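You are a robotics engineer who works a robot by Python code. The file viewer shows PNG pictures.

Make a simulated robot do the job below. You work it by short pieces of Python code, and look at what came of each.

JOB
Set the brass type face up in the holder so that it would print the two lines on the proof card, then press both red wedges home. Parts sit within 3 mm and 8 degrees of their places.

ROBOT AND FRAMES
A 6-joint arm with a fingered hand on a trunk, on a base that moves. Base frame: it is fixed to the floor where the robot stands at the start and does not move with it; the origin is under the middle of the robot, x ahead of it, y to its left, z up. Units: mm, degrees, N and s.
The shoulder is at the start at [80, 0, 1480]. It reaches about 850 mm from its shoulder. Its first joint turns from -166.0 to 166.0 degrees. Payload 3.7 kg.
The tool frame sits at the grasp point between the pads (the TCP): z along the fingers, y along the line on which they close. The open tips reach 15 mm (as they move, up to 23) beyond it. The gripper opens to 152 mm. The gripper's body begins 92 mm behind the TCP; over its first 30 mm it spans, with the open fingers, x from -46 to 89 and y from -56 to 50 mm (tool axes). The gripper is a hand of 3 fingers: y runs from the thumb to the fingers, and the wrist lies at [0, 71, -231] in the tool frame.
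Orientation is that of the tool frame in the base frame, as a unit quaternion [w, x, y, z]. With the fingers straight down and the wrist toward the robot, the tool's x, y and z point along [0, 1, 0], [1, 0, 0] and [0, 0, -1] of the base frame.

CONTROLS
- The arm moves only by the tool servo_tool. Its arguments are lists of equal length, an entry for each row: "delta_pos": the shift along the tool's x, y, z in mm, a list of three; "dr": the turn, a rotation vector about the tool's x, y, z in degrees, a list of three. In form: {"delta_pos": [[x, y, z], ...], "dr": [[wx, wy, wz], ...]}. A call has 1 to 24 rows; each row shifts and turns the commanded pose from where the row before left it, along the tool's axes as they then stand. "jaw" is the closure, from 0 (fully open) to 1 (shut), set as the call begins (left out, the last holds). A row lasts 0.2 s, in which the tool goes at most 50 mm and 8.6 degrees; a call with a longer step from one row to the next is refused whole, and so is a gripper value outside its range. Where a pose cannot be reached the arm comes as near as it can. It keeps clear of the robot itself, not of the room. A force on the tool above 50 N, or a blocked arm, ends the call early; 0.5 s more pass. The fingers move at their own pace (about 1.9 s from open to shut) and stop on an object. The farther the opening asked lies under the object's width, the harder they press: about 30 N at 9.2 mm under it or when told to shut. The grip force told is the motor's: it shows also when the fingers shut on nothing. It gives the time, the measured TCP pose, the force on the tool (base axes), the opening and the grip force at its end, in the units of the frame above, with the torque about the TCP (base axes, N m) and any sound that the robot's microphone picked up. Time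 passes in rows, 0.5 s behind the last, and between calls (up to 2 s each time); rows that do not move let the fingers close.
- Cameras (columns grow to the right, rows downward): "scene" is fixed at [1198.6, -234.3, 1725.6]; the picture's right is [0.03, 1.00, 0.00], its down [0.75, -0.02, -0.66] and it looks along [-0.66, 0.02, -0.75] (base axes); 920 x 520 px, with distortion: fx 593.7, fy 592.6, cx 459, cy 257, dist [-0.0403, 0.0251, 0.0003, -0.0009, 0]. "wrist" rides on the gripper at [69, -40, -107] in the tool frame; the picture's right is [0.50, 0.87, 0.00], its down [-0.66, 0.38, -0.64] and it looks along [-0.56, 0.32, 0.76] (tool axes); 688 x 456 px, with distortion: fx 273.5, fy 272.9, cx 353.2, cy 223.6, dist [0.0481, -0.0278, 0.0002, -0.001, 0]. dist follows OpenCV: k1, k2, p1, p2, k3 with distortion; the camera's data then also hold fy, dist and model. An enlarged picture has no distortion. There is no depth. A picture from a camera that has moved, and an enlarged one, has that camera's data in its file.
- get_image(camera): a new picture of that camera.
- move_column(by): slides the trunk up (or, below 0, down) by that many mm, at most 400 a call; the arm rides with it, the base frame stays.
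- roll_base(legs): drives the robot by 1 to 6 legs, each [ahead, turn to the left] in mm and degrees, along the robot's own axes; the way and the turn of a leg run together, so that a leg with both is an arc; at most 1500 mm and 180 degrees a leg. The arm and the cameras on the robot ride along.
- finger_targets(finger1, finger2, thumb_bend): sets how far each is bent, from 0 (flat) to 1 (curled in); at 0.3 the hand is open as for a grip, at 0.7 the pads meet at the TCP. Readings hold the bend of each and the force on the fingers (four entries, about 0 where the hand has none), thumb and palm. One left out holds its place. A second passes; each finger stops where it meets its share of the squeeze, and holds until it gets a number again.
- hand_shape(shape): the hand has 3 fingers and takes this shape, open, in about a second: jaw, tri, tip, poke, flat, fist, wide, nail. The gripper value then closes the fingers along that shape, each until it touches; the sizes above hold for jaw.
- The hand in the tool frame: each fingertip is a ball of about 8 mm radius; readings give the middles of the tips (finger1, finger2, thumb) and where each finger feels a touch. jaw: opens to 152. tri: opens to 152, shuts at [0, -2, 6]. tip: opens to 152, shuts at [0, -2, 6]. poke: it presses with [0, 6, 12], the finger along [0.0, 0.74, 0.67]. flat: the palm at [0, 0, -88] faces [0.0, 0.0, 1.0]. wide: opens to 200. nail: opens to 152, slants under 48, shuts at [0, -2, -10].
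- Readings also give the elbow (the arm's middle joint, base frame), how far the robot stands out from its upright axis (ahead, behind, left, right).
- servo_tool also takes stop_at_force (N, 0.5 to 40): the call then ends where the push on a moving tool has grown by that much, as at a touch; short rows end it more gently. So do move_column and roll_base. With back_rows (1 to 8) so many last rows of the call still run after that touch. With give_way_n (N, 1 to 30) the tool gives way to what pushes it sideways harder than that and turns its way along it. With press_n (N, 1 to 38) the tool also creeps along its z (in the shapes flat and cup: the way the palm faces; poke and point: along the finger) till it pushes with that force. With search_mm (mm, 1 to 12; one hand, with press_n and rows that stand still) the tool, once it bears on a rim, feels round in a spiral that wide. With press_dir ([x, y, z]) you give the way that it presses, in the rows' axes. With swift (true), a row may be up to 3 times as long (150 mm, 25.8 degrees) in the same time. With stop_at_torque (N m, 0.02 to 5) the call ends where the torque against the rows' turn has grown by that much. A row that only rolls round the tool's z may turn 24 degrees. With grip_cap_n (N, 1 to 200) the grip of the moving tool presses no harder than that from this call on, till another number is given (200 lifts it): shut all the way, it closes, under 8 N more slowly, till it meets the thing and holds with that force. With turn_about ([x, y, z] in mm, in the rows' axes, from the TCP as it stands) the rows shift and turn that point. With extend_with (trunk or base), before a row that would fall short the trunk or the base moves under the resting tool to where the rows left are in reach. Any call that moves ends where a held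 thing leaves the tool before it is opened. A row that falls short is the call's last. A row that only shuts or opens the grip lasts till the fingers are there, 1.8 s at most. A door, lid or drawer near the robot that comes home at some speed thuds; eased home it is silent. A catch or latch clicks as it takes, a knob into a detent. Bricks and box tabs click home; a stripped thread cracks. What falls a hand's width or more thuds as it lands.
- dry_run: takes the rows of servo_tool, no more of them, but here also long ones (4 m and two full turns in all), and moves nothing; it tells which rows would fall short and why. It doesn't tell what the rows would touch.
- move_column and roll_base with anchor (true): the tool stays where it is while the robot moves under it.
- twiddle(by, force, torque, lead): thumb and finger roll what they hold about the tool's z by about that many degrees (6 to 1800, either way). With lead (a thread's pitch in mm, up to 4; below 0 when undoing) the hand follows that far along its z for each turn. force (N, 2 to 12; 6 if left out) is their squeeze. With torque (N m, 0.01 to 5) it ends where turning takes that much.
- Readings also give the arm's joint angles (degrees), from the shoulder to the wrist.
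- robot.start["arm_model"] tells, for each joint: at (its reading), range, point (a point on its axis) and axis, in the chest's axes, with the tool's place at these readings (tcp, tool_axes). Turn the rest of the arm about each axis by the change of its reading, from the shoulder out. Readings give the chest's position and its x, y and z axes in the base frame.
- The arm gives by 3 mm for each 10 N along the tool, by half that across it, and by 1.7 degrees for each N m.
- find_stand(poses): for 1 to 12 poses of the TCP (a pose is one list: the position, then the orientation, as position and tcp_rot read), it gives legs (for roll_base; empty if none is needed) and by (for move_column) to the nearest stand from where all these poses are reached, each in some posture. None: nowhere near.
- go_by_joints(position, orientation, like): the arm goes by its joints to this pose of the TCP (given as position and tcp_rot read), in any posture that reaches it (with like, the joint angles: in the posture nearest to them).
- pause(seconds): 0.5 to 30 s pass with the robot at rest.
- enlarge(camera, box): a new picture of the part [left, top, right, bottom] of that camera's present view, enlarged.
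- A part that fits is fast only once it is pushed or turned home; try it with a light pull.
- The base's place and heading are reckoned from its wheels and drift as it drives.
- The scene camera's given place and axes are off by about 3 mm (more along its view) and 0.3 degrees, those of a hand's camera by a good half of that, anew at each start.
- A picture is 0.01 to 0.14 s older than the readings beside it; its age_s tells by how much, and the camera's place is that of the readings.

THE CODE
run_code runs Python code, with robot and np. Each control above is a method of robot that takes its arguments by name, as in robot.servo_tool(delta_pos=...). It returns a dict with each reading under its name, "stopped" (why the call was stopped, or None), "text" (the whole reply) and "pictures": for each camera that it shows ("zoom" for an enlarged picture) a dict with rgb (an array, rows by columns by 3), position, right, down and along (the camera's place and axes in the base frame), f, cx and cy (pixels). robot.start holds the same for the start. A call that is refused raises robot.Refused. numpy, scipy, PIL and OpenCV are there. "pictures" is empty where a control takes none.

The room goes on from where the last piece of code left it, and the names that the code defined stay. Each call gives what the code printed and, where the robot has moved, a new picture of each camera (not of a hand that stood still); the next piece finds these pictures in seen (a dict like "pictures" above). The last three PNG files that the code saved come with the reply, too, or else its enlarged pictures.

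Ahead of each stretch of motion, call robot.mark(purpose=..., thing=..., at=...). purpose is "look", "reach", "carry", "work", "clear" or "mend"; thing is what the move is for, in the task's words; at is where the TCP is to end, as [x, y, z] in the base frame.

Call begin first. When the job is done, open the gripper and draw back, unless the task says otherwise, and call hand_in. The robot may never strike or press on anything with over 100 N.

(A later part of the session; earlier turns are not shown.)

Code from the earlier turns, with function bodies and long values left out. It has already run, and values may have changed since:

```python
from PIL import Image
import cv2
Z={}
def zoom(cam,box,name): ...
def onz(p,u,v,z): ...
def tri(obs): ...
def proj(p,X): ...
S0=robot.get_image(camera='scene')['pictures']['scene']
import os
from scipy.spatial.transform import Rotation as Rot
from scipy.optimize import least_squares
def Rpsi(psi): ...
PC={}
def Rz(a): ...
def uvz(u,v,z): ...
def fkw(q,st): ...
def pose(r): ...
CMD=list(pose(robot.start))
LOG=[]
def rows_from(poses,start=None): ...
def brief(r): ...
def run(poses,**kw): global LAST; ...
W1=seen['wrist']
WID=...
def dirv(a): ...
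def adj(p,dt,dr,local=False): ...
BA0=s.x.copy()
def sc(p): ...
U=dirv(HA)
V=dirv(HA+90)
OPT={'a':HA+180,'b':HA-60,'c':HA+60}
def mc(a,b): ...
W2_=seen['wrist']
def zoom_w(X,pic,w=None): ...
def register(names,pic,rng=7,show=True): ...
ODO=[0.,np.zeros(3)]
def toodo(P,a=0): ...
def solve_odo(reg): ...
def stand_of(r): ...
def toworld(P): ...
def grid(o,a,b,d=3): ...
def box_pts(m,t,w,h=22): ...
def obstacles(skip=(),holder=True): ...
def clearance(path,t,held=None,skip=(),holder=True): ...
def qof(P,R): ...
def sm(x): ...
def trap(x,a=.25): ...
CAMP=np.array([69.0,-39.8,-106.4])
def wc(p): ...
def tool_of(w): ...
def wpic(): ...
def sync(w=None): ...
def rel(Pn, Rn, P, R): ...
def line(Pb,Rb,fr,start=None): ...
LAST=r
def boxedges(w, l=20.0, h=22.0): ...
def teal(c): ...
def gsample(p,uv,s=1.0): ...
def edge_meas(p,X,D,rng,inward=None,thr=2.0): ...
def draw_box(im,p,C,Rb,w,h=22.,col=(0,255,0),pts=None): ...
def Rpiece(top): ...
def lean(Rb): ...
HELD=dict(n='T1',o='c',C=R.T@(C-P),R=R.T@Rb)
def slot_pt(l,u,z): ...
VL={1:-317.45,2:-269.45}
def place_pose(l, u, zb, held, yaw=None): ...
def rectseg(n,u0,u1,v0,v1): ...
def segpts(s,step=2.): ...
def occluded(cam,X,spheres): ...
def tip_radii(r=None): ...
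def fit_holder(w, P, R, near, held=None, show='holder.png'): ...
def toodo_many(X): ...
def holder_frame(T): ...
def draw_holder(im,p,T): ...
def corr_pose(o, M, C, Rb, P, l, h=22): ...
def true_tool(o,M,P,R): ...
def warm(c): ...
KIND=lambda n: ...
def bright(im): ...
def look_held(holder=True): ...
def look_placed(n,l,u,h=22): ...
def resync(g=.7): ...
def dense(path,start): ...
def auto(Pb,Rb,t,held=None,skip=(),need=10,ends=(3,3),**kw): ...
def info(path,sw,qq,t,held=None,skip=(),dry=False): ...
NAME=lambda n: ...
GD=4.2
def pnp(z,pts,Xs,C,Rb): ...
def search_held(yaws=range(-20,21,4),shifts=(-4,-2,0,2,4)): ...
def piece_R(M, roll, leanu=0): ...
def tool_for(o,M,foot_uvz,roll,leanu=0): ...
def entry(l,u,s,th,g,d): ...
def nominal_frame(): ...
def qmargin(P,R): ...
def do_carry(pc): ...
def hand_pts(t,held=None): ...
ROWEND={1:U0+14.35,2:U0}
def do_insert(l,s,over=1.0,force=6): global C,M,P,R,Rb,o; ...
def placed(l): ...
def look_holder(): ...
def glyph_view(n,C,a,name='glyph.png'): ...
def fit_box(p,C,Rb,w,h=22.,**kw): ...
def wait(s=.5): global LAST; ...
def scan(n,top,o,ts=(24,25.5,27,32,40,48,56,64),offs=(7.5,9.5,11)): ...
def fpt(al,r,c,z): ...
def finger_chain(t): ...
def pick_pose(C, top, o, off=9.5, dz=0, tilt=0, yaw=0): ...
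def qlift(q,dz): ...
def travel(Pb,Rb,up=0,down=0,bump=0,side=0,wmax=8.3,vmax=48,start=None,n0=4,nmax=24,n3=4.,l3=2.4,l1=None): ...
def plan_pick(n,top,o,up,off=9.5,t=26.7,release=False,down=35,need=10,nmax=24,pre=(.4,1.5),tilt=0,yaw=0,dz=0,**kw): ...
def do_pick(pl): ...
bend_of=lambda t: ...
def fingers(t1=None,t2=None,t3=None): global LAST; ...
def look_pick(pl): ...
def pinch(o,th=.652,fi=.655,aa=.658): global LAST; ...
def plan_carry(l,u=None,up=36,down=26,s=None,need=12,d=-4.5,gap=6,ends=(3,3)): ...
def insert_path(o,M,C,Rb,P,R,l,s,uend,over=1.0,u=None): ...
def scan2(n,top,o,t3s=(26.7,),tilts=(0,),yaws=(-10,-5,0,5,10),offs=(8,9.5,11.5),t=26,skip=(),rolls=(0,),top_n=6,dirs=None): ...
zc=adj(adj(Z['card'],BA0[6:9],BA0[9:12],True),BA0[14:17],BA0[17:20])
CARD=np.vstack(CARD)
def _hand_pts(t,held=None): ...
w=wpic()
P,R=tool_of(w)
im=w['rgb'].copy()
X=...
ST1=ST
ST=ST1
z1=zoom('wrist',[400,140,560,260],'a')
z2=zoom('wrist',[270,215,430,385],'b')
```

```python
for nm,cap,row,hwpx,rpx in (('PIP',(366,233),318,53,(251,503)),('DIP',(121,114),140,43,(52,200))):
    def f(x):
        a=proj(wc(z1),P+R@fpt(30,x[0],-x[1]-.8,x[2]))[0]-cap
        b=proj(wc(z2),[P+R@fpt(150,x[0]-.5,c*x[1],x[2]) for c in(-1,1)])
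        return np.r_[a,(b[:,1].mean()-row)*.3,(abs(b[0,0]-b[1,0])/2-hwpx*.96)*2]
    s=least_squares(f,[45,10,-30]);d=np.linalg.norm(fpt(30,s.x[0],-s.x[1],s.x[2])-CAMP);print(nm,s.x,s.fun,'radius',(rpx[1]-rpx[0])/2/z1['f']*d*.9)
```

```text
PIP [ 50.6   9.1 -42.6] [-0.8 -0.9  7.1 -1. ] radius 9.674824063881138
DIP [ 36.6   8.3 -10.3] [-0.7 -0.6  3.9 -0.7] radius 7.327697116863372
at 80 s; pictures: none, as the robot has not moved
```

```python
def finger_chain(t):
    k=np.clip((t-27)/57,0,1);c=np.clip(27-t,0,30);return [(t,6.5,9.5),(t+14-15*k+.4*c,-11.5-3*k+.12*c,11.5),(t+27.5-36*k+.5*c,-44.5-3*k+.2*c,12.5),(40,-92,12.5)]
def _hand_pts(t,held=None):
    P=[]
    for al,ti in zip((30,150,270),t if np.ndim(t) else (t,t,t)):
        ch=np.array(finger_chain(ti),float)
        for j,(a,b) in enumerate(zip(ch[:-1],ch[1:])):
            for f in np.linspace(0,1,6):
                r,z,_=a+(b-a)*f
                for c in (-1,1): P.append(np.r_[fpt(al,r,c*(2.4 if j==0 else 1.6),z),8.2 if j==0 else 9])
        for (r,z,_),rad,hw in ((ch[1],7.8,9),(ch[2],10,10)):
            for c in (-1,1):
                for k in range(8): P.append(np.r_[fpt(al,r+(rad-1.5)*np.cos(k*np.pi/4),c*(hw-1.5),z+(rad-1.5)*np.sin(k*np.pi/4)),1.8])
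    return np.array(P+[[0,0,-135,58],[69,-40,-112,22]])
scan2('R3',PC['R3'][1],'a',rolls=(0,-2),yaws=(-10,-7,-4,0),offs=(9.5,11.5),t=25,t3s=(25,),top_n=10)
scan2('T2',PC['T2'][1],'a',skip=('R3',),offs=(9.5,11.5),yaws=(-5,0,5),t=25,t3s=(25,),top_n=3)
scan2('E2',PC['E2'][1],'c',top_n=3,t=25,t3s=(25,))
```

```text
R3 (1, 25, 0, -2, -10, 9.5, np.float64(1.8), [(1, 'card'), (5, 'card'), (9, 'card'), (14, 'card'), (19, 'card')])
R3 (0, 25, 0, -2, -7, 9.5, np.float64(4.1), [(0, 'card'), (4, 'card'), (8, 'card'), (13, 'card'), (18, 'card')])
R3 (-1, 25, 0, 0, -4, 9.5, np.float64(10.8), [(-1, 'card'), (2, 'card'), (6, 'card'), (10, 'card'), (15, 'card')])
R3 (-1, 25, 0, -2, 0, 9.5, np.float64(8.8), [(-1, 'card'), (2, 'card'), (6, 'card'), (11, 'card'), (17, 'card')])
R3 (-1, 25, 0, 0, -7, 9.5, np.float64(8.8), [(-1, 'card'), (2, 'card'), (6, 'card'), (11, 'card'), (16, 'card')])
R3 (0, 25, 0, -2, -10, 11.5, np.float64(-0.3), [(0, 'card'), (4, 'card'), (8, 'card'), (13, 'card'), (18, 'card')])
R3 (-1, 25, 0, 0, -4, 11.5, np.float64(8.6), [(-1, 'card'), (1, 'card'), (5, 'card'), (10, 'card'), (15, 'card')])
R3 (-1, 25, 0, -2, -4, 9.5, np.float64(6.2), [(-1, 'card'), (3, 'card'), (7, 'card'), (12, 'card'), (17, 'card')])
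R3 (-1, 25, 0, -2, 0, 11.5, np.float64(6.5), [(-1, 'card'), (2, 'card'), (6, 'card'), (11, 'card'), (16, 'card')])
R3 (-1, 25, 0, 0, -10, 9.5, np.float64(6.6), [(-1, 'card'), (3, 'card'), (7, 'card'), (12, 'card'), (17, 'card')])
T2 (3, 25, 0, 0, 0, 11.5, np.float64(33.6), [(3, 'P'), (8, 'P'), (13, 'card'), (17, 'card'), (22, 'card')])
T2 (3, 25, 0, 0, -5, 11.5, np.float64(38.6), [(3, 'card'), (7, 'card'), (11, 'card'), (16, 'card'), (21, 'card')])
T2 (3, 25, 0, 0, 5, 11.5, np.float64(28.2), [(3, 'P'), (8, 'P'), (13, 'P'), (19, 'card'), (24, 'card')])
E2 (2, 25, 0, 0, -5, 11.5, np.float64(25.2), [(8, 'card'), (5, 'card'), (2, 'card'), (2, 'card'), (7, 'card')])
E2 (2, 25, 0, 0, -10, 9.5, np.float64(28.5), [(9, 'card'), (5, 'card'), (2, 'card'), (3, 'card'), (8, 'card')])
E2 (1, 25, 0, 0, 0, 9.5, np.float64(22.3), [(7, 'card'), (4, 'card'), (1, 'card'), (1, 'card'), (6, 'card')])
at 80 s; pictures: none, as the robot has not moved
```

```python
ST=(*ST1[:3],1410.)
scan2('R3',PC['R3'][1],'a',rolls=(-6,-8,-10),yaws=(-10,-5,0),offs=(9.5,11.5),t=25,t3s=(25,),top_n=10)
o,M=nominal_frame()
for u in (575,590,605): print(u,[round(qmargin(uvz(u,VL[1],z),Rot.from_rotvec(np.radians(ro)*U).as_matrix()@Rpsi(OPT['a']+yw)),1) for z in (922,950) for ro in(-15,-8,0,8) for yw in(-6,)])
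ST=ST1
```

```text
R3 (3, 25, 0, -6, -10, 9.5, np.float64(34.9), [(3, 'card'), (7, 'card'), (12, 'card'), (17, 'card'), (23, 'card')])
R3 (3, 25, 0, -8, -5, 9.5, np.float64(29.7), [(3, 'card'), (7, 'card'), (12, 'card'), (18, 'card'), (24, 'card')])
R3 (3, 25, 0, -10, 0, 9.5, np.float64(24.4), [(3, 'card'), (8, 'card'), (13, 'card'), (19, 'card'), (25, 'card')])
R3 (4, 25, 0, -10, -10, 11.5, np.float64(29.2), [(4, 'card'), (8, 'card'), (13, 'card'), (19, 'card'), (26, 'card')])
R3 (3, 25, 0, -8, -10, 9.5, np.float64(36.0), [(3, 'card'), (8, 'card'), (12, 'card'), (18, 'card'), (24, 'card')])
R3 (3, 25, 0, -10, -5, 9.5, np.float64(30.9), [(3, 'card'), (8, 'card'), (13, 'card'), (19, 'card'), (26, 'card')])
R3 (3, 25, 0, -10, 0, 11.5, np.float64(24.6), [(3, 'card'), (8, 'card'), (13, 'card'), (19, 'card'), (25, 'card')])
R3 (2, 25, 0, -8, 0, 9.5, np.float64(23.4), [(2, 'card'), (6, 'card'), (11, 'card'), (17, 'card'), (23, 'card')])
R3 (3, 25, 0, -10, -10, 9.5, np.float64(31.2), [(3, 'card'), (8, 'card'), (13, 'card'), (20, 'card'), (26, 'card')])
R3 (3, 25, 0, -8, -10, 11.5, np.float64(35.5), [(3, 'card'), (8, 'card'), (12, 'card'), (18, 'card'), (24, 'card')])
575 [np.float64(11.8), np.float64(13.3), np.float64(14.2), np.float64(14.5), np.float64(12.0), np.float64(12.6), np.float64(12.6), np.float64(12.2)]
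590 [np.float64(10.9), np.float64(12.4), np.float64(13.3), np.float64(13.7), np.float64(11.1), np.float64(11.7), np.float64(11.8), np.float64(11.5)]
605 [np.float64(10.0), np.float64(11.5), np.float64(12.5), np.float64(13.0), np.float64(10.3), np.float64(10.9), np.float64(11.1), np.float64(10.9)]
at 80 s; pictures: none, as the robot has not moved
```

```python
_pick_pose=pick_pose
def pick_pose(C,top,o,off=9.5,dz=0,tilt=0,yaw=0,roll=0):
    Pg,Rg=_pick_pose(C,top,o,off,dz,tilt,yaw);Q=Rot.from_rotvec(np.radians(roll)*dirv(top+90)).as_matrix();piv=np.array(C)+[0,0,dz-6.2];return piv+Q@(Pg-piv),Q@Rg
def qlift(q,dz):
    P,R=fkw(q,ST);n=qof(P+(np.array(dz) if np.ndim(dz) else np.array([0,0,dz])),R);n[5]=max(n[5],min(-111.5,q[5]));return n
resync();C,a=toodo(*PC['R3']);Pg,Rg=pick_pose(C,a,'a',10.5,6.2-4.6,0,-7,-8);DG=np.array([0,0,1])+.3*U+.15*V
Ph=Pg+DG*24;print(qof(Ph+[0,0,70],Rg),clearance([(Ph+[0,0,dz],Rg) for dz in (70,50,30,15,0)],25.5))
pre=[(CMD[0]+[0,0,z],CMD[1]) for z in (.4,1.5)]
path,sw,qq=auto(Ph+[0,0,70],Rg,25.5,up=26,down=0,start=pre[-1],nmax=22,need=14,ends=(3,1));path=pre+path;ok,cl=info(path,sw,qq,25.5)
print(np.array([p for p,_ in path]).round().tolist())
```

```text
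[ -61.2   43.6    0.    49.8  -30.8  -64.4 -141.7] [(52, 'card'), (42, 'card'), (32, 'card'), (25, 'card'), (14, 'R3')]
bump,side (0, 0) clear 16
rows 23 swift True maxrot 21.4 maxtilt 72 q6min -71.0 q7 147.0 -142.0 q4min 50.0
2ho 2X 5X 16X 16X 18G1 . . . . . . . . . . . . . . . . .
every row is in reach
[[628.0, -153.0, 925.0], [628.0, -153.0, 926.0], [628.0, -153.0, 935.0], [628.0, -154.0, 949.0], [636.0, -162.0, 951.0], [655.0, -176.0, 954.0], [686.0, -188.0, 964.0], [724.0, -190.0, 980.0], [763.0, -178.0, 999.0], [800.0, -153.0, 1019.0], [832.0, -116.0, 1036.0], [856.0, -69.0, 1049.0], [870.0, -16.0, 1055.0], [873.0, 38.0, 1055.0], [865.0, 88.0, 1049.0], [849.0, 131.0, 1038.0], [827.0, 163.0, 1025.0], [803.0, 183.0, 1012.0], [781.0, 192.0, 1002.0], [763.0, 191.0, 998.0], [754.0, 186.0, 1002.0], [751.0, 182.0, 1007.0], [751.0, 180.0, 1010.0]]
at 80 s; pictures: scene, wrist
```

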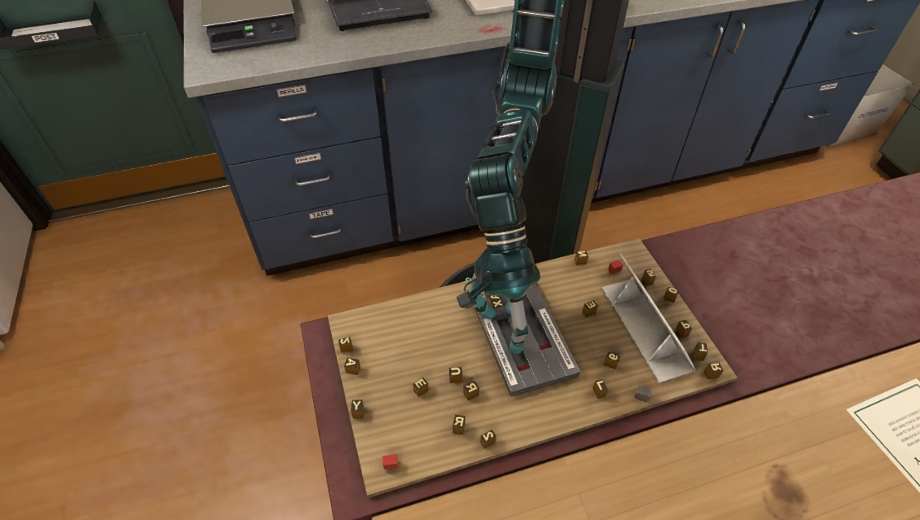

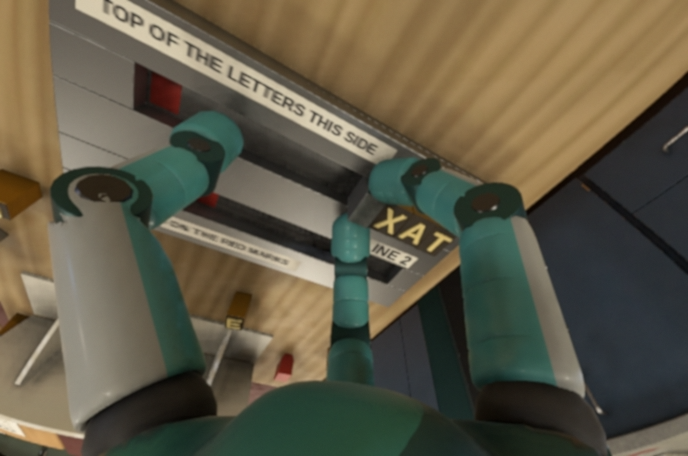

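```python
w1c=adj(adj(W1,BA0[6:9],BA0[9:12],True),BA0[14:17],BA0[17:20]);S0c=sc(S0)
for a_,b_ in [((293,278),(785,492)),((398,281),(847,410))]:
    X,e=tri([(w1c,*a_),(S0c,*b_)]);print(np.array([X@U,X@V,X[2]]),e)
def wworld(p):
    q=dict(wc(p));Q=Rz(-np.radians(ODO[0]));q['position']=toworld(q['position'])
    for k in('right','down','along'): q[k]=Q@q[k]
    return q
w2c=wworld(W2_)
X,e=tri([(w1c,213,288),(w2c,490,297)]);print('cup',np.array([X@U,X@V,X[2]]),e)
X,e=tri([(w1c,187,258),(w2c,463,278)]);print('job card',np.array([X@U,X@V,X[2]]),e)
for z in (880,900,950): X=onz(S0c,600,460,z);Y=onz(w1c,350,228,z);print(z,X@U,Y@U)
```

```text
[944.3 -34.5 884.3] [2.31, 2.31]
[867.  148.2 878. ] [1.03, 1.03]
cup [1030.1 -169.6  884.7] [1.85, 1.85]
job card [ 981.3 -226.6  882.2] [0.09, 0.09]
880 821.5719563852941 797.1822796968878
900 827.8701182468438 785.8480400971729
950 843.6155229007189 757.5124410978857
at 80 s; pictures: none, as the robot has not moved
```

```python
def travel(Pb,Rb,up=0,down=0,bump=0,side=0,wmax=8.3,vmax=48,start=None,n0=4,nmax=24,n3=4.,l3=2.4,l1=None,dip=.6):
    Pa,Ra=start or CMD;qa=qof(Pa,Ra);qb=qof(Pb,Rb);q1=qlift(qa,up);q2=qlift(qb,down);up=np.linalg.norm(up);down=np.linalg.norm(down)
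    n1=0 if up==0 else (2.5 if up<=30 else 3.5)
    if down==0: n3=l3=0
    if l1 is None: l1=n1*.6
    ang=max(np.abs(qb-qa)[6]*.8,np.degrees(Rot.from_matrix(Ra.T@Rb).magnitude()))
    left=qb[0]<qa[0];cross=qa[6]*qb[6]<0
    for w,vm in ((wmax,vmax),(10,55),(12,60),(14,65),(16,70),(19,75),(22,85),(25,100)):
      for n in range(max(n0,int(ang/w+l1+l3)),nmax+1):
        n2=n-l1-l3
        if n2<2: continue
        path=[];qq=[]
        for k in range(1,n+1):
            x=(k-l1)/n2;a=min(.35,2.8/n2)
            f1=sm(k/n1) if n1 else 1;f3=1-sm((n-k)/n3) if n3 else 0
            fs=trap((x-side)/(1-side),.35 if side else a) if left else trap(x/(1-side),.35 if side else a)
            so=side*.4;fo=trap(x/(1-so),a) if left else trap((x-so)/(1-so),a)
            f2=np.full(7,fo);f2[0]=fs
            q=qa+(q1-qa)*f1+(q2-q1)*f2+(qb-q2)*f3;b=np.sin(np.pi*trap(x,a))
            if cross and q[5]>-110: q[5]+=(-110-q[5])*dip*np.sin(np.pi*fo)
            if bump:
                P,R=fkw(q,ST);m=qof(P+[0,0,bump*b],R);q[1],q[3]=m[1],m[3]
            qq.append(q);path.append(fkw(q,ST))
        path[-1]=(np.array(Pb,float),Rb)
        dp,dr=rows_from(path,(Pa,Ra))
        if np.linalg.norm(dp,axis=1).max()<=vm and np.linalg.norm(dr,axis=1).max()<=w: return path,w>8.5,np.array(qq)
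    raise Exception('no timing')
path,sw,qq=auto(Ph+[0,0,70],Rg,25.5,up=28,down=0,start=pre[-1],nmax=22,need=14,ends=(3,1));path=pre+path;ok,cl=info(path,sw,qq,25.5)
def column(by):
    global LAST,ST
    r=robot.move_column(by=by);LAST=r;LOG.append(r);CMD[0]=CMD[0]+[0,0,by];ST=(*ST[:3],r['chest position'][2]);brief(r);print(r['chest position']);return r
if ok and min(cl[3:])>=10:
    robot.mark(purpose='reach',thing='brass type R',at=Pg.round().tolist())
    r=run(path,swift=sw,jaw=round((84-25.5)/75.4,3))
    if not r['stopped'] and np.linalg.norm(pose(r)[0]-CMD[0])<4:
        column(-70);pl=dict(n='R3',top=PC['R3'][1],o='a');look_pick(pl);look_holder()
```

```text
bump,side (12, 0) clear 14
rows 23 swift True maxrot 21.9 maxtilt 50 q6min -93.2 q7 147.0 -142.0 q4min 50.0
2ho 2X 6X 18X 17X 16X . . . . . . . . . . 21ca 22ca . . . . .
every row is in reach
t 85.8 P [ 750.6  181.7 1008.1] err [-0.2  1.3 -1.5] rot err [-0.16, -0.25, -0.28] psi 178.7 F [0.3, 0.1, 0.0] w 33.1 g 0.0 q [-61.5, 43.3, 0.0, 49.9, -31.3, -64.3, -141.1] stop None
t 87.3 P [750.1 182.2 937.9] err [-0.7  1.8 -1.7] rot err [-0.07, -0.02, -0.45] psi 178.5 F [-0.9, 0.7, -0.7] w 33.1 g 0.0 q [-61.5, 43.4, 0.0, 49.7, -31.3, -64.3, -140.9] stop None
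[171.2, -39.9, 1410.0]
cam-tool [750.8, 182.15, 939.13] vs cmd [-0.02, 1.74, -0.48] [-0.1, -0.15, -0.39]
rect [0.2 0.9 0. ] [15.41, 19.95, 3.82] box (126, 100) dz 1.3 scale 1.0091 yaw err 7.9 off 16.57 side 5.36 top in tool z 25.21
at 87 s; pictures: scene, wrist, pick.png, holder.png
```

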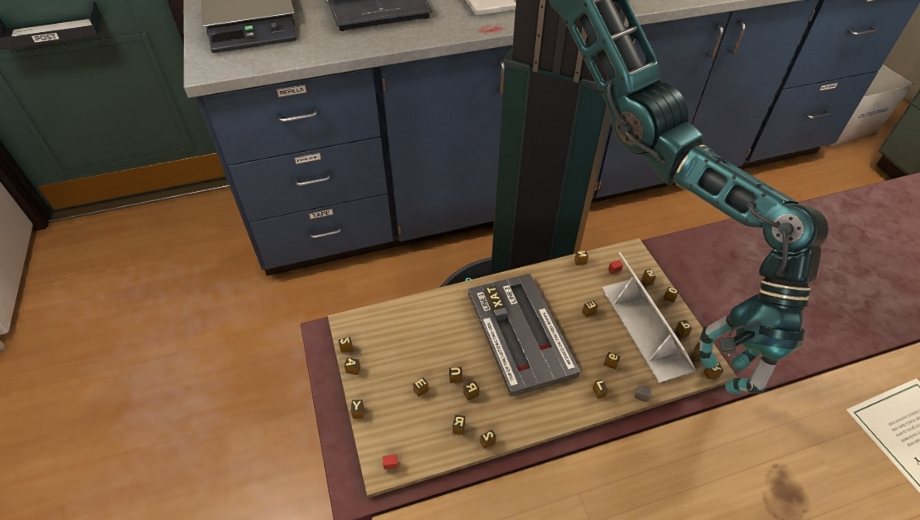

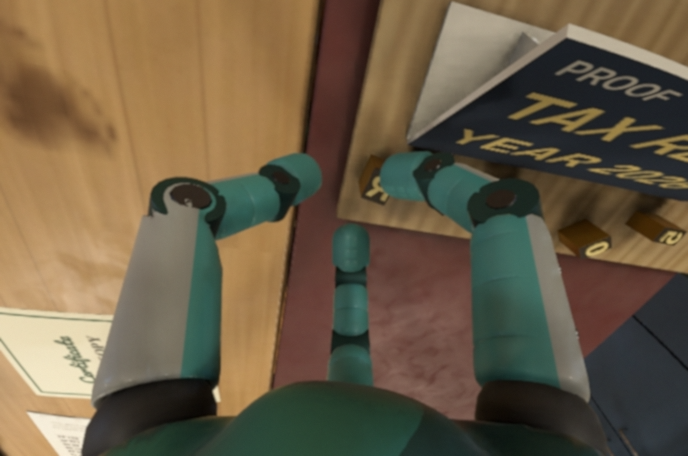

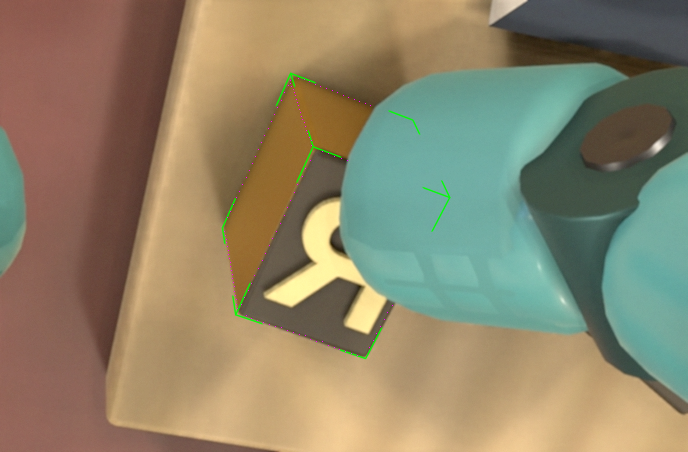

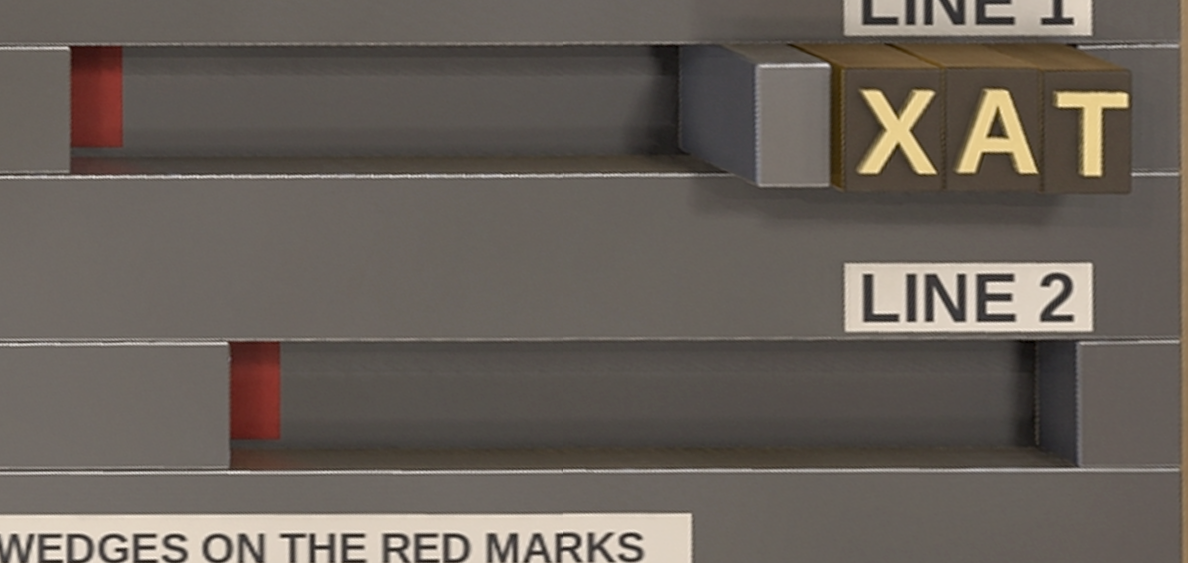

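```python
def descend(pl,off,tilt=0,yaw=0,roll=0,gd=None,fr=((.45,.12),(.8,.35),(.95,.62),(1,.87),(1,1))):
    w=wpic();P,R=tool_of(w);Cn=P+R@HELD['C'];an=lean(R@HELD['R'])[1]
    Pg,Rg=pick_pose(Cn,an,pl['o'],off,6.2-(gd or GD),tilt,yaw,roll);Pc,Rc=rel(Pg,Rg,P,R)
    path=line(Pc,Rc,fr);print(clearance([(p-CMD[0]+P,r) for p,r in path],tip_radii()))
    r=run(path,stop_at_force=3);print(r['finger forces']);return look_pick(pl)
e=descend(pl,10.5,0,-7,-8,gd=4.8)
```

```text
[(11, 'R3'), (6, 'R3'), (3, 'R3'), (1, 'R3'), (1, 'R3')]
t 88.9 P [743.9 175.8 912.5] err [-1.4  1.7 -3.4] rot err [-0.1, 0.15, -0.16] psi 179.8 F [-0.1, -0.6, 0.1] w 33.1 g 0.0 q [-61.0, 42.0, 0.0, 47.2, -31.1, -60.5, -140.6] stop None
[0.1, 0.0, 0.0, 0.0, 0.0, 0.0]
cam-tool [745.44, 176.39, 913.01] vs cmd [0.15, 2.25, -2.92] [-0.21, 0.13, -0.22]
rect [0.8 0.9 0. ] [15.3, 19.85, 5.02] box (153, 116) dz 1.03 scale 1.0102 yaw err 7.1 off 10.09 side -0.01 top in tool z -0.75
at 89 s; pictures: scene, wrist, pick.png
```

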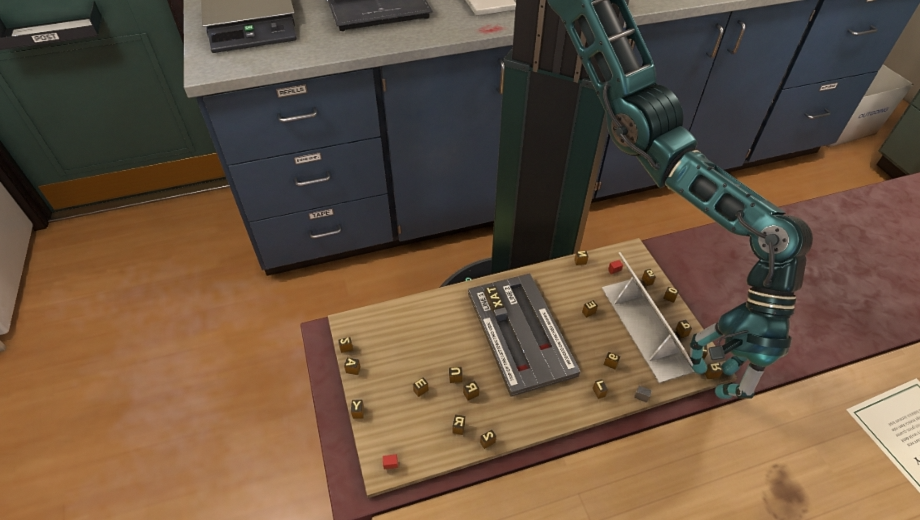

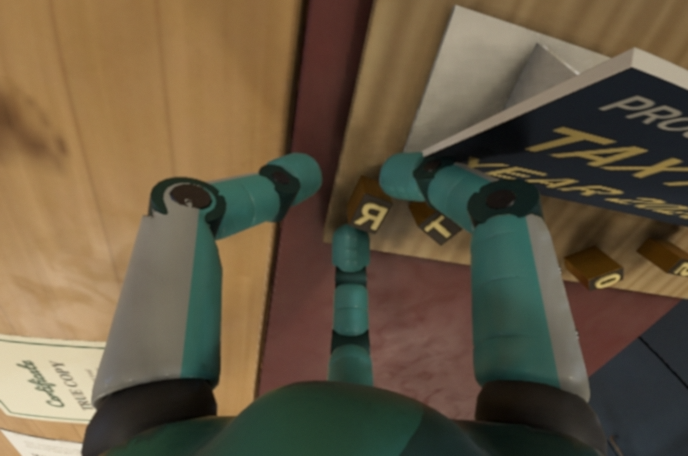

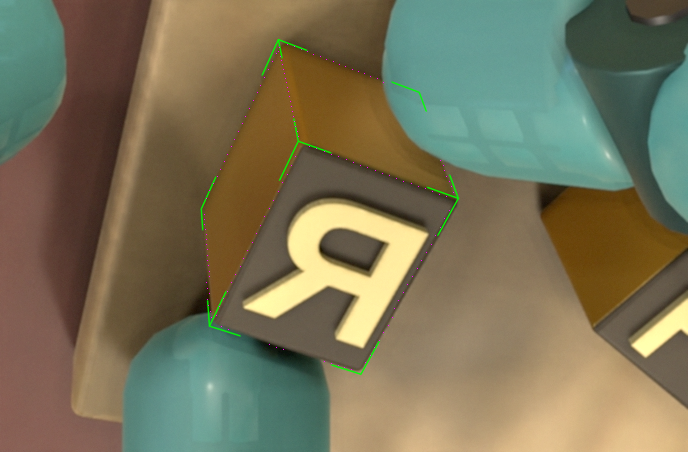

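```python
r=run([(CMD[0]+[0,0,1.6],CMD[1]),(CMD[0]+[0,0,3.],CMD[1])]);e=look_pick(pl)
if 1.0<e[2]<2.8: pinch('a');C,Rb,P,R=search_held()
```

```text
t 89.9 P [744.3 176.  915.8] err [-1.   1.9 -3.1] rot err [-0.11, 0.15, -0.24] psi 179.7 F [0.2, 0.2, 0.1] w 33.1 g 0.1 q [-61.0, 41.8, 0.0, 48.2, -30.9, -61.2, -141.0] stop None
cam-tool [744.56, 175.21, 915.8] vs cmd [-0.73, 1.06, -3.13] [-0.22, 0.27, -0.13]
rect [0.5 0.2 0. ] [15.3, 19.82, 5.14] box (156, 114) dz 0.84 scale 1.0089 yaw err 7.1 off 9.58 side -0.5 top in tool z 2.11
t 91.0 bend [0.64, 0.65, 0.62] forces [6.1, 6.2, 0.1, 0.1, 0.1, 0.0] tips [[15.7, 9.6, 7.4], [-15.8, 8.9, 5.3], [0.3, -24.9, 5.9]] [18.4 18.1 24.9] touch [[10.1, 10.3, 5.8], [-10.3, 9.3, 7.3], None] g 6.7 F [-0.4, -0.7, 0.8] None
fit (116, 87) in hand [-0.3  8.8  2. ] [736.  175.4 913.5] lean ([-0.0, -0.4], np.float64(-84.24)) turned -1.2
at 91 s; pictures: scene, wrist, pick.png, tips.png
```

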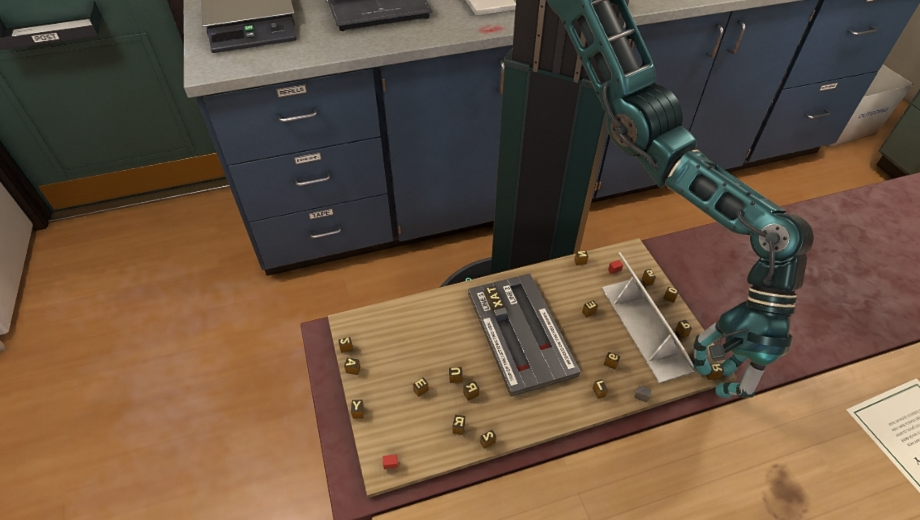

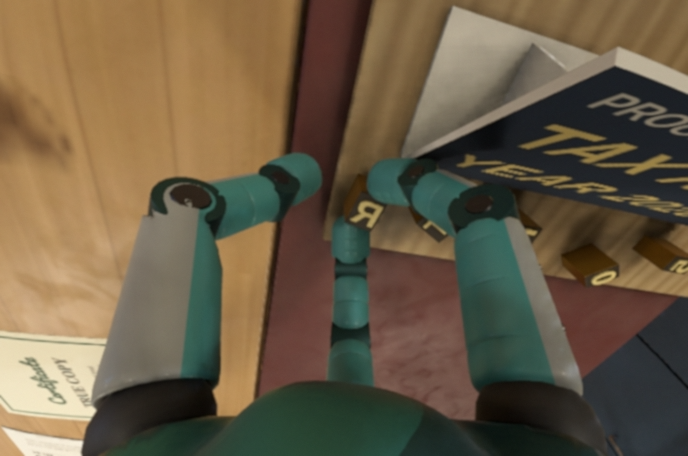

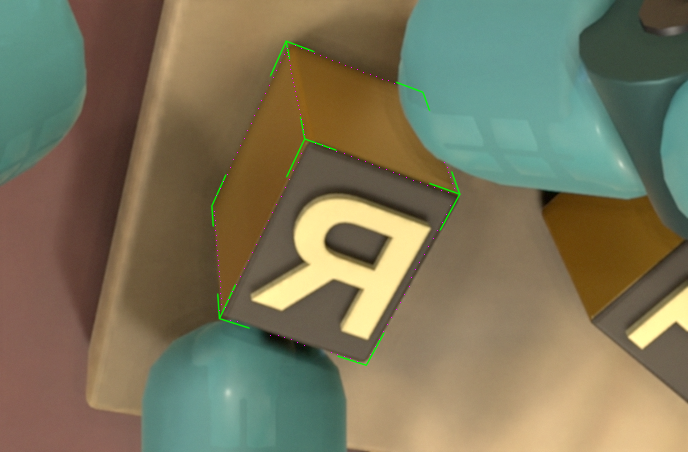

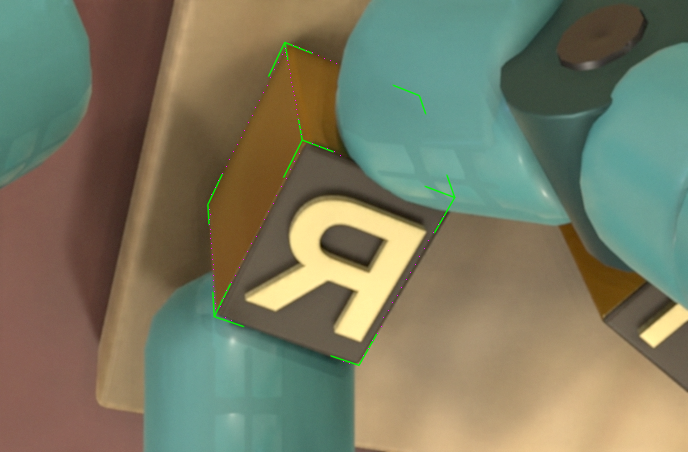

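```python
WID['R1']=WID['R2']=WID['R3']=15.35
pc=plan_carry(1,up=np.array([0,0,40])+14*U+5*V,need=13,ends=(4,3));print(np.array([p for p,_ in pc['path']]).round().tolist())
```

```text
sides [(-1, np.float64(13.6)), (1, np.float64(11.4))] upright 13.3
bump,side (25, 0) clear 17
rows 23 swift True maxrot 24.0 maxtilt 59 q6min -96.4 q7 -142.0 158.0 q4min 48.0
9ca 20ca . . . . . 23ca 23ca . . . . . . . . . 24G1 18G1 10G1 6G1 5ho
every row is in reach
[[747.0, 177.0, 924.0], [752.0, 181.0, 940.0], [755.0, 183.0, 953.0], [752.0, 185.0, 953.0], [755.0, 185.0, 955.0], [768.0, 181.0, 963.0], [788.0, 167.0, 975.0], [811.0, 140.0, 989.0], [832.0, 102.0, 1002.0], [846.0, 54.0, 1013.0], [849.0, 1.0, 1021.0], [841.0, -53.0, 1024.0], [822.0, -102.0, 1022.0], [794.0, -143.0, 1016.0], [761.0, -171.0, 1004.0], [726.0, -186.0, 990.0], [693.0, -187.0, 977.0], [667.0, -176.0, 967.0], [653.0, -161.0, 963.0], [647.0, -153.0, 959.0], [646.0, -151.0, 951.0], [646.0, -151.0, 942.0], [646.0, -151.0, 938.0]]
at 91 s; pictures: scene, wrist
```

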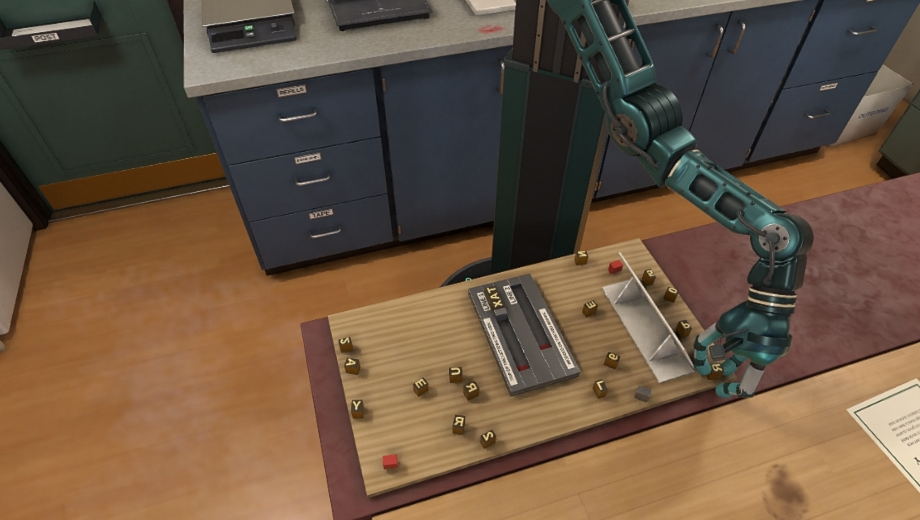

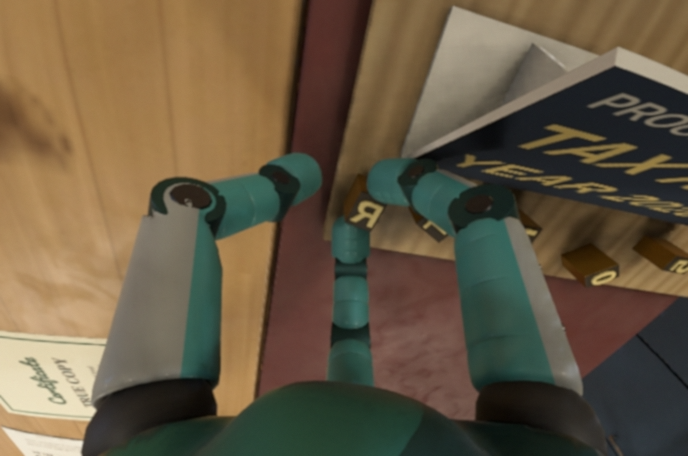

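```python
o,M,C,Rb,P,R=do_carry(pc)
```

```text
t 95.9 P [ 645.3 -151.3  938.1] err [-1.   0.   0.5] rot err [0.09, -0.22, -0.1] psi -170.3 F [-0.4, -0.6, -0.7] w 23.8 g 5.8 q [-12.6, 10.6, 0.0, 106.3, 16.2, -80.4, 158.3] stop None
[5.8, 5.6, 0.0, 0.0, 0.1, 0.0] [19.6 18.1 24.9]
cam-tool [646.73, -150.59, 937.25] vs cmd [0.4, 0.76, -0.35] [-0.06, -0.17, -0.06]
holder [0.75, 1.12, 0.24, -0.19, -0.12, 0.08] n 640 inl 527 mad 0.24
fit (111, 84) in hand [-0.5 10.3  3.2] top uvz [568.63, -319.21, 933.94] foot [569.55, -316.73, 912.1] lean,yaw ([2.1, 6.6], np.float64(-92.49))
at 96 s; pictures: scene, wrist, tips.png
```

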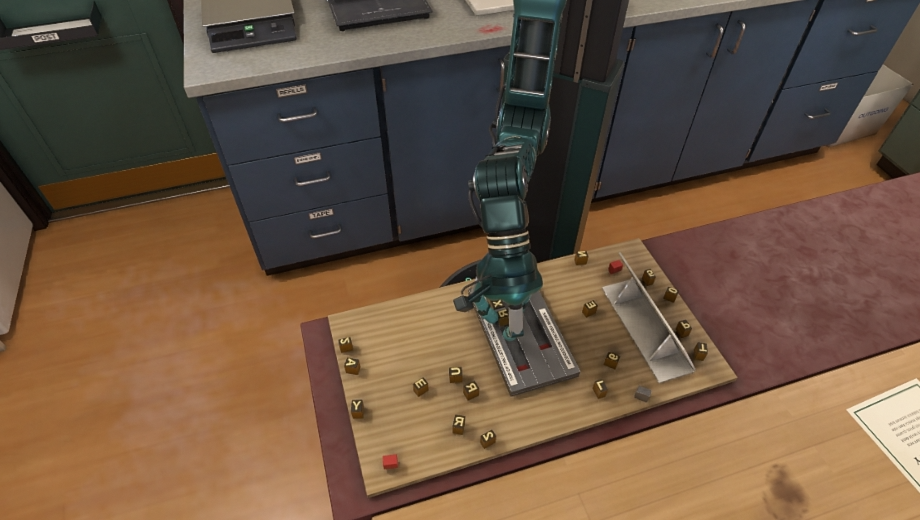

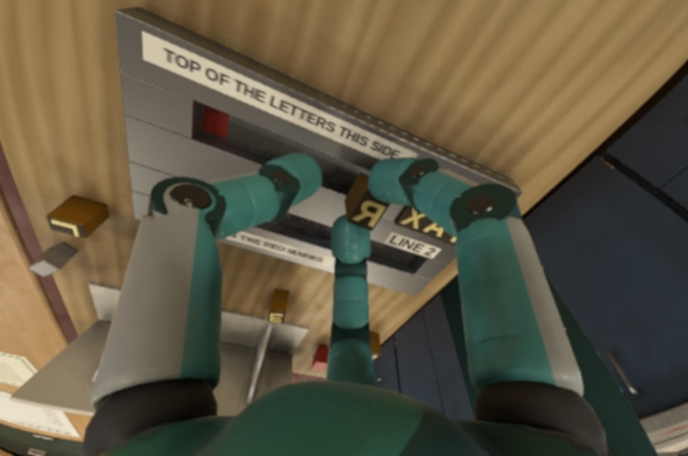

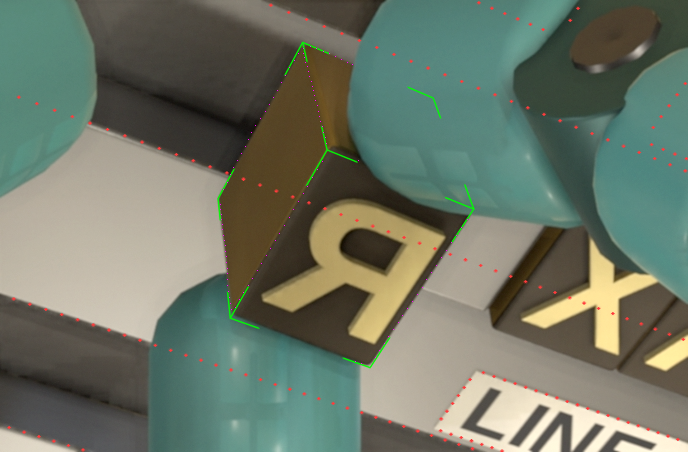

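```python
do_insert(1,pc['s'],over=.7)
```

```text
zf 900.3 slide 5.6 qmargin 15.7
t 98.7 P [ 640.9 -150.5  927.1] err [-0.4 -0.4  1.5] rot err [0.24, -0.33, -0.11] psi -167.9 F [0.8, 1.5, -0.9] w 23.3 g 5.7 q [-16.5, 8.6, 0.0, 106.7, 10.2, -77.9, 156.0] stop None
[5.3, 6.6, 0.0, 0.0, 0.0, 0.0] [19.3 18.1 24.9]
cam-tool [641.7, -150.29, 926.62] vs cmd [0.43, -0.15, 0.97] [0.25, -0.33, 0.02]
holder [0.38, 0.14, 0.48, -0.04, -0.09, 0.09] n 597 inl 526 mad 0.3
fit (99, 75) in hand [-0.5 10.   2.7] top uvz [564.65, -317.5, 923.84] foot [565.19, -317.54, 901.85] lean,yaw ([1.4, -0.1], np.float64(-89.41))
wanted u 564.605
at 99 s; pictures: scene, wrist, tips.png
```

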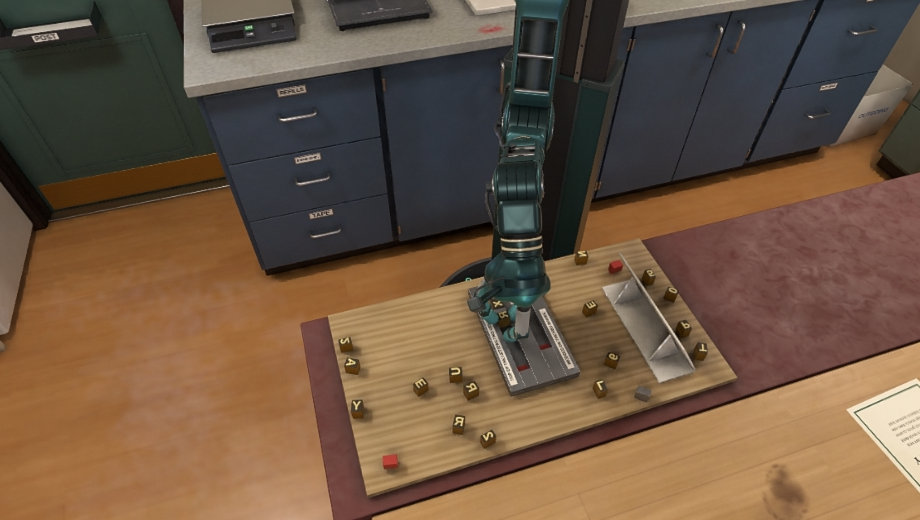

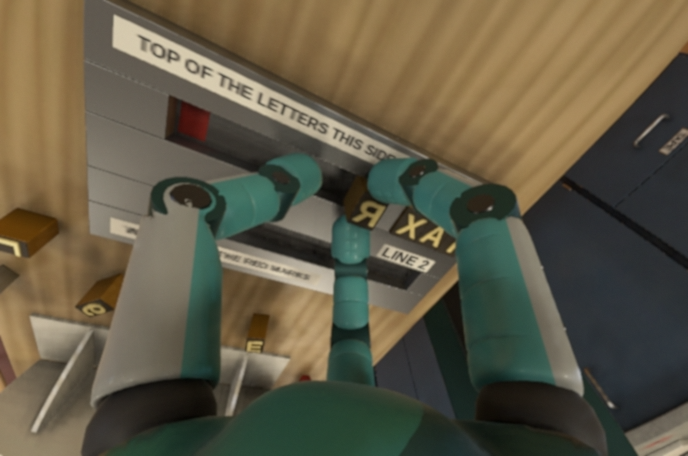

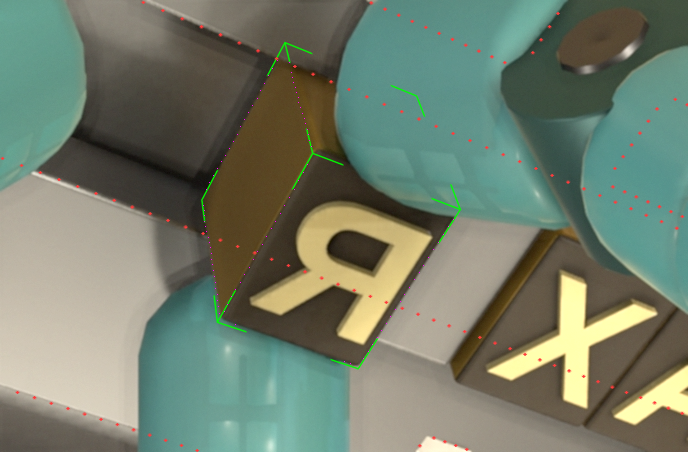

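```python
placed(1);WID['E1']=WID['E2']=13.4
pl=plan_pick('E1',PC['E1'][1],'a',up=28,release=True,dz=1.0)
if pl['ok'] and min(pl['cl'])>=2: e=do_pick(pl);look_holder()
```

```text
bump,side (0, 0) clear 10
rows 12 swift False maxrot 6.3 maxtilt 6 q6min -83.5 q7 156.0 110.0 q4min 47.0
2ho 3R3 7R3 18R3 13R3 18ho 10R1 17U 18E1 10E1 4E1 4E1
every row is in reach
t 102.2 P [ 754.9 -283.9  915.9] err [-1.4 -1.4 -1. ] rot err [-0.2, 0.1, -0.13] psi -144.5 F [0.1, -0.2, 0.3] w 36.3 g 0.0 q [0.9, 42.1, 0.0, 48.5, 36.6, -74.0, 111.0] stop None
[[22.9, 12.6, 6.3], [-22.3, 13.0, 5.7], [-0.6, -26.1, 7.0]] [0.61, 0.61, 0.61] [0.1, 0.0, 0.0, 0.1, 0.1, 0.0]
cam-tool [754.83, -282.07, 917.04] vs cmd [-1.51, 0.43, 0.14] [-0.26, 0.07, -0.15]
rect [-0.5  1.3  0. ] [13.69, 19.94, 5.21] box (170, 138) dz 0.98 scale 1.009 yaw err 0.4 off 8.01 side -0.12 top in tool z 3.15
at 102 s; pictures: scene, wrist, pick.png, holder.png
```

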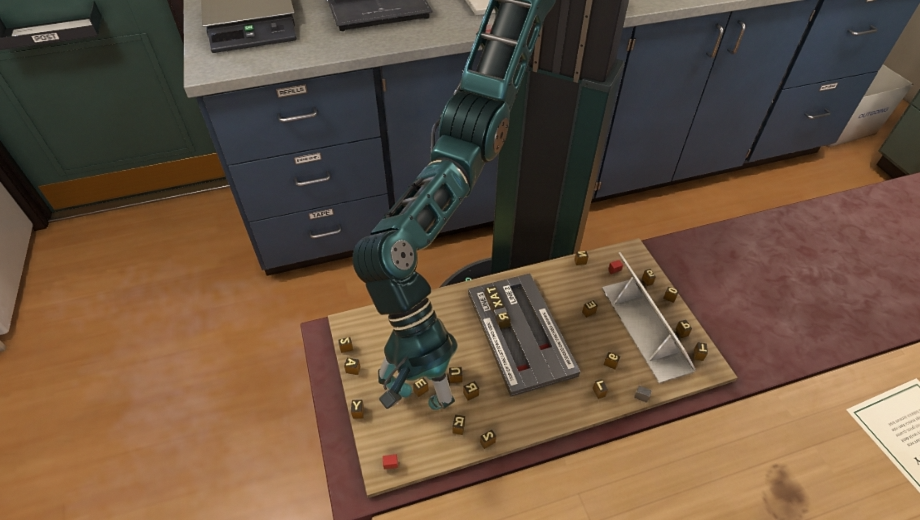

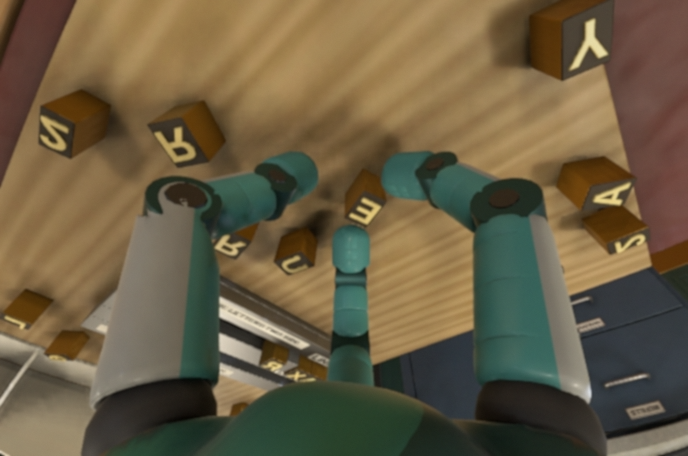

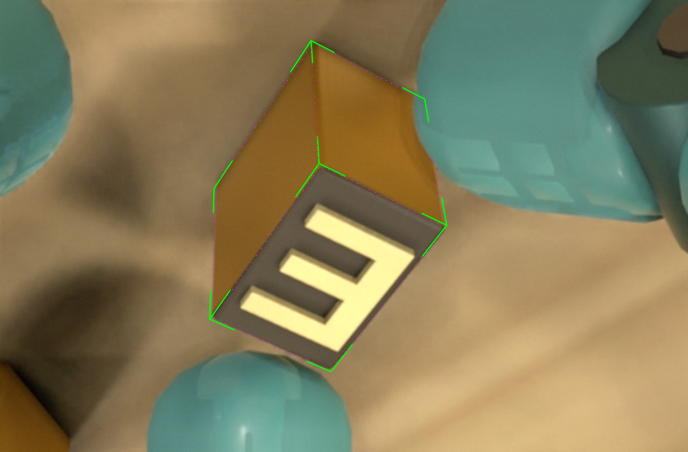

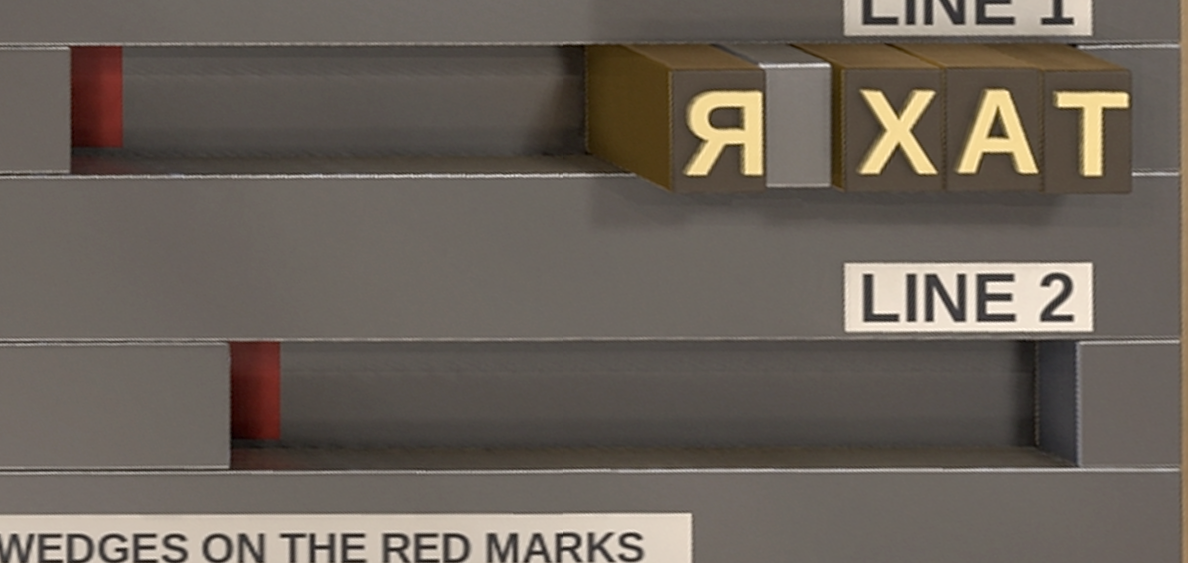

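```python
FITQ=[None]
_fb2=fit_box
def fit_box(*a,**k):
    out=_fb2(*a,**k);FITQ[0]=out[2];return out
def grip_ok():
    f=LAST['finger forces'];f=sorted([f[0],f[1],f[4]]);w=wpic();P,R=tool_of(w);ln=lean(R@HELD['R'])[0]
    ok=f[1]>3.5 and f[0]<.6 and max(map(abs,ln))<5 and -1<HELD['C'][2]<5
    if not ok: print('GRIP NOT OK',f,ln,HELD['C'])
    return ok
def carry_insert(l,over=.7,**kw):
    global o,M,C,Rb,P,R,pc
    pc=plan_carry(l,**kw)
    if not(pc['ok'] and min(pc['cl'])>=3): print('PLAN NOT OK');return False
    c0=HELD['C'].copy();R0h=HELD['R'].copy();o,M,C,Rb,P,R=do_carry(pc);os.replace('tips.png','hover.png')
    ang=np.degrees(Rot.from_matrix(HELD['R']@R0h.T).magnitude());foot=M.T@(C+Rb@[0,0,-HELD['h']]-o)
    if FITQ[0][1]<65 or np.linalg.norm(HELD['C']-c0)>3 or ang>7 or foot[0]-WID[HELD['n']]/2-ROWEND[l]<2.5: print('HOVER NOT OK',FITQ[0],HELD['C']-c0,ang);return False
    do_insert(l,pc['s'],over=over);return True
pinch('a');C,Rb,P,R=search_held()
if grip_ok(): carry_insert(1)
```

```text
t 103.5 bend [0.65, 0.64, 0.61] forces [5.9, 5.6, 0.1, 0.0, 0.0, 0.0] tips [[15.0, 8.6, 6.7], [-16.7, 10.4, 7.0], [-0.6, -26.1, 7.0]] [17.3 19.7 26.1] touch [[9.2, 8.7, 7.1], [-11.4, 9.4, 7.0], None] g 5.8 F [-1.7, 0.1, 0.4] None
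fit (119, 99) in hand [-0.7  6.6  2. ] [ 749.3 -285.4  915.1] lean ([-0.1, -0.2], np.float64(-53.12)) turned 1.1
sides [(-1, np.float64(17.6)), (1, np.float64(16.8))] upright 18.2
bump,side (12, 0) clear 16
rows 11 swift False maxrot 5.6 maxtilt 8 q6min -81.8 q7 112.0 155.0 q4min 49.0
20U . . 18U 19U . . 16R3 8R3 6R3 5ho
every row is in reach
t 106.1 P [ 656.4 -144.1  938.1] err [-0.5 -0.4  0.4] rot err [0.18, 0.29, 0.04] psi -165.7 F [-0.5, -0.7, -0.2] w 24.0 g 5.1 q [-18.7, 9.9, 0.0, 106.8, 8.8, -77.1, 155.1] stop None
[5.2, 5.4, 0.0, 0.1, 0.0, 0.0] [17.3 19.7 26.1]
cam-tool [657.14, -142.4, 936.92] vs cmd [0.23, 1.32, -0.82] [0.17, 0.31, 0.01]
holder [-0.35, 1.68, -0.58, -0.01, -0.09, -0.04] n 646 inl 573 mad 0.29
fit (121, 95) in hand [-2.6  7.3  4.8] top uvz [584.78, -314.54, 932.53] foot [584.8, -317.64, 910.75] lean,yaw ([-0.2, -8.1], np.float64(-87.98))
HOVER NOT OK (121, 95) [-1.9  0.7  2.7] 1.9387663091194376
at 106 s; pictures: scene, wrist, hover.png
```

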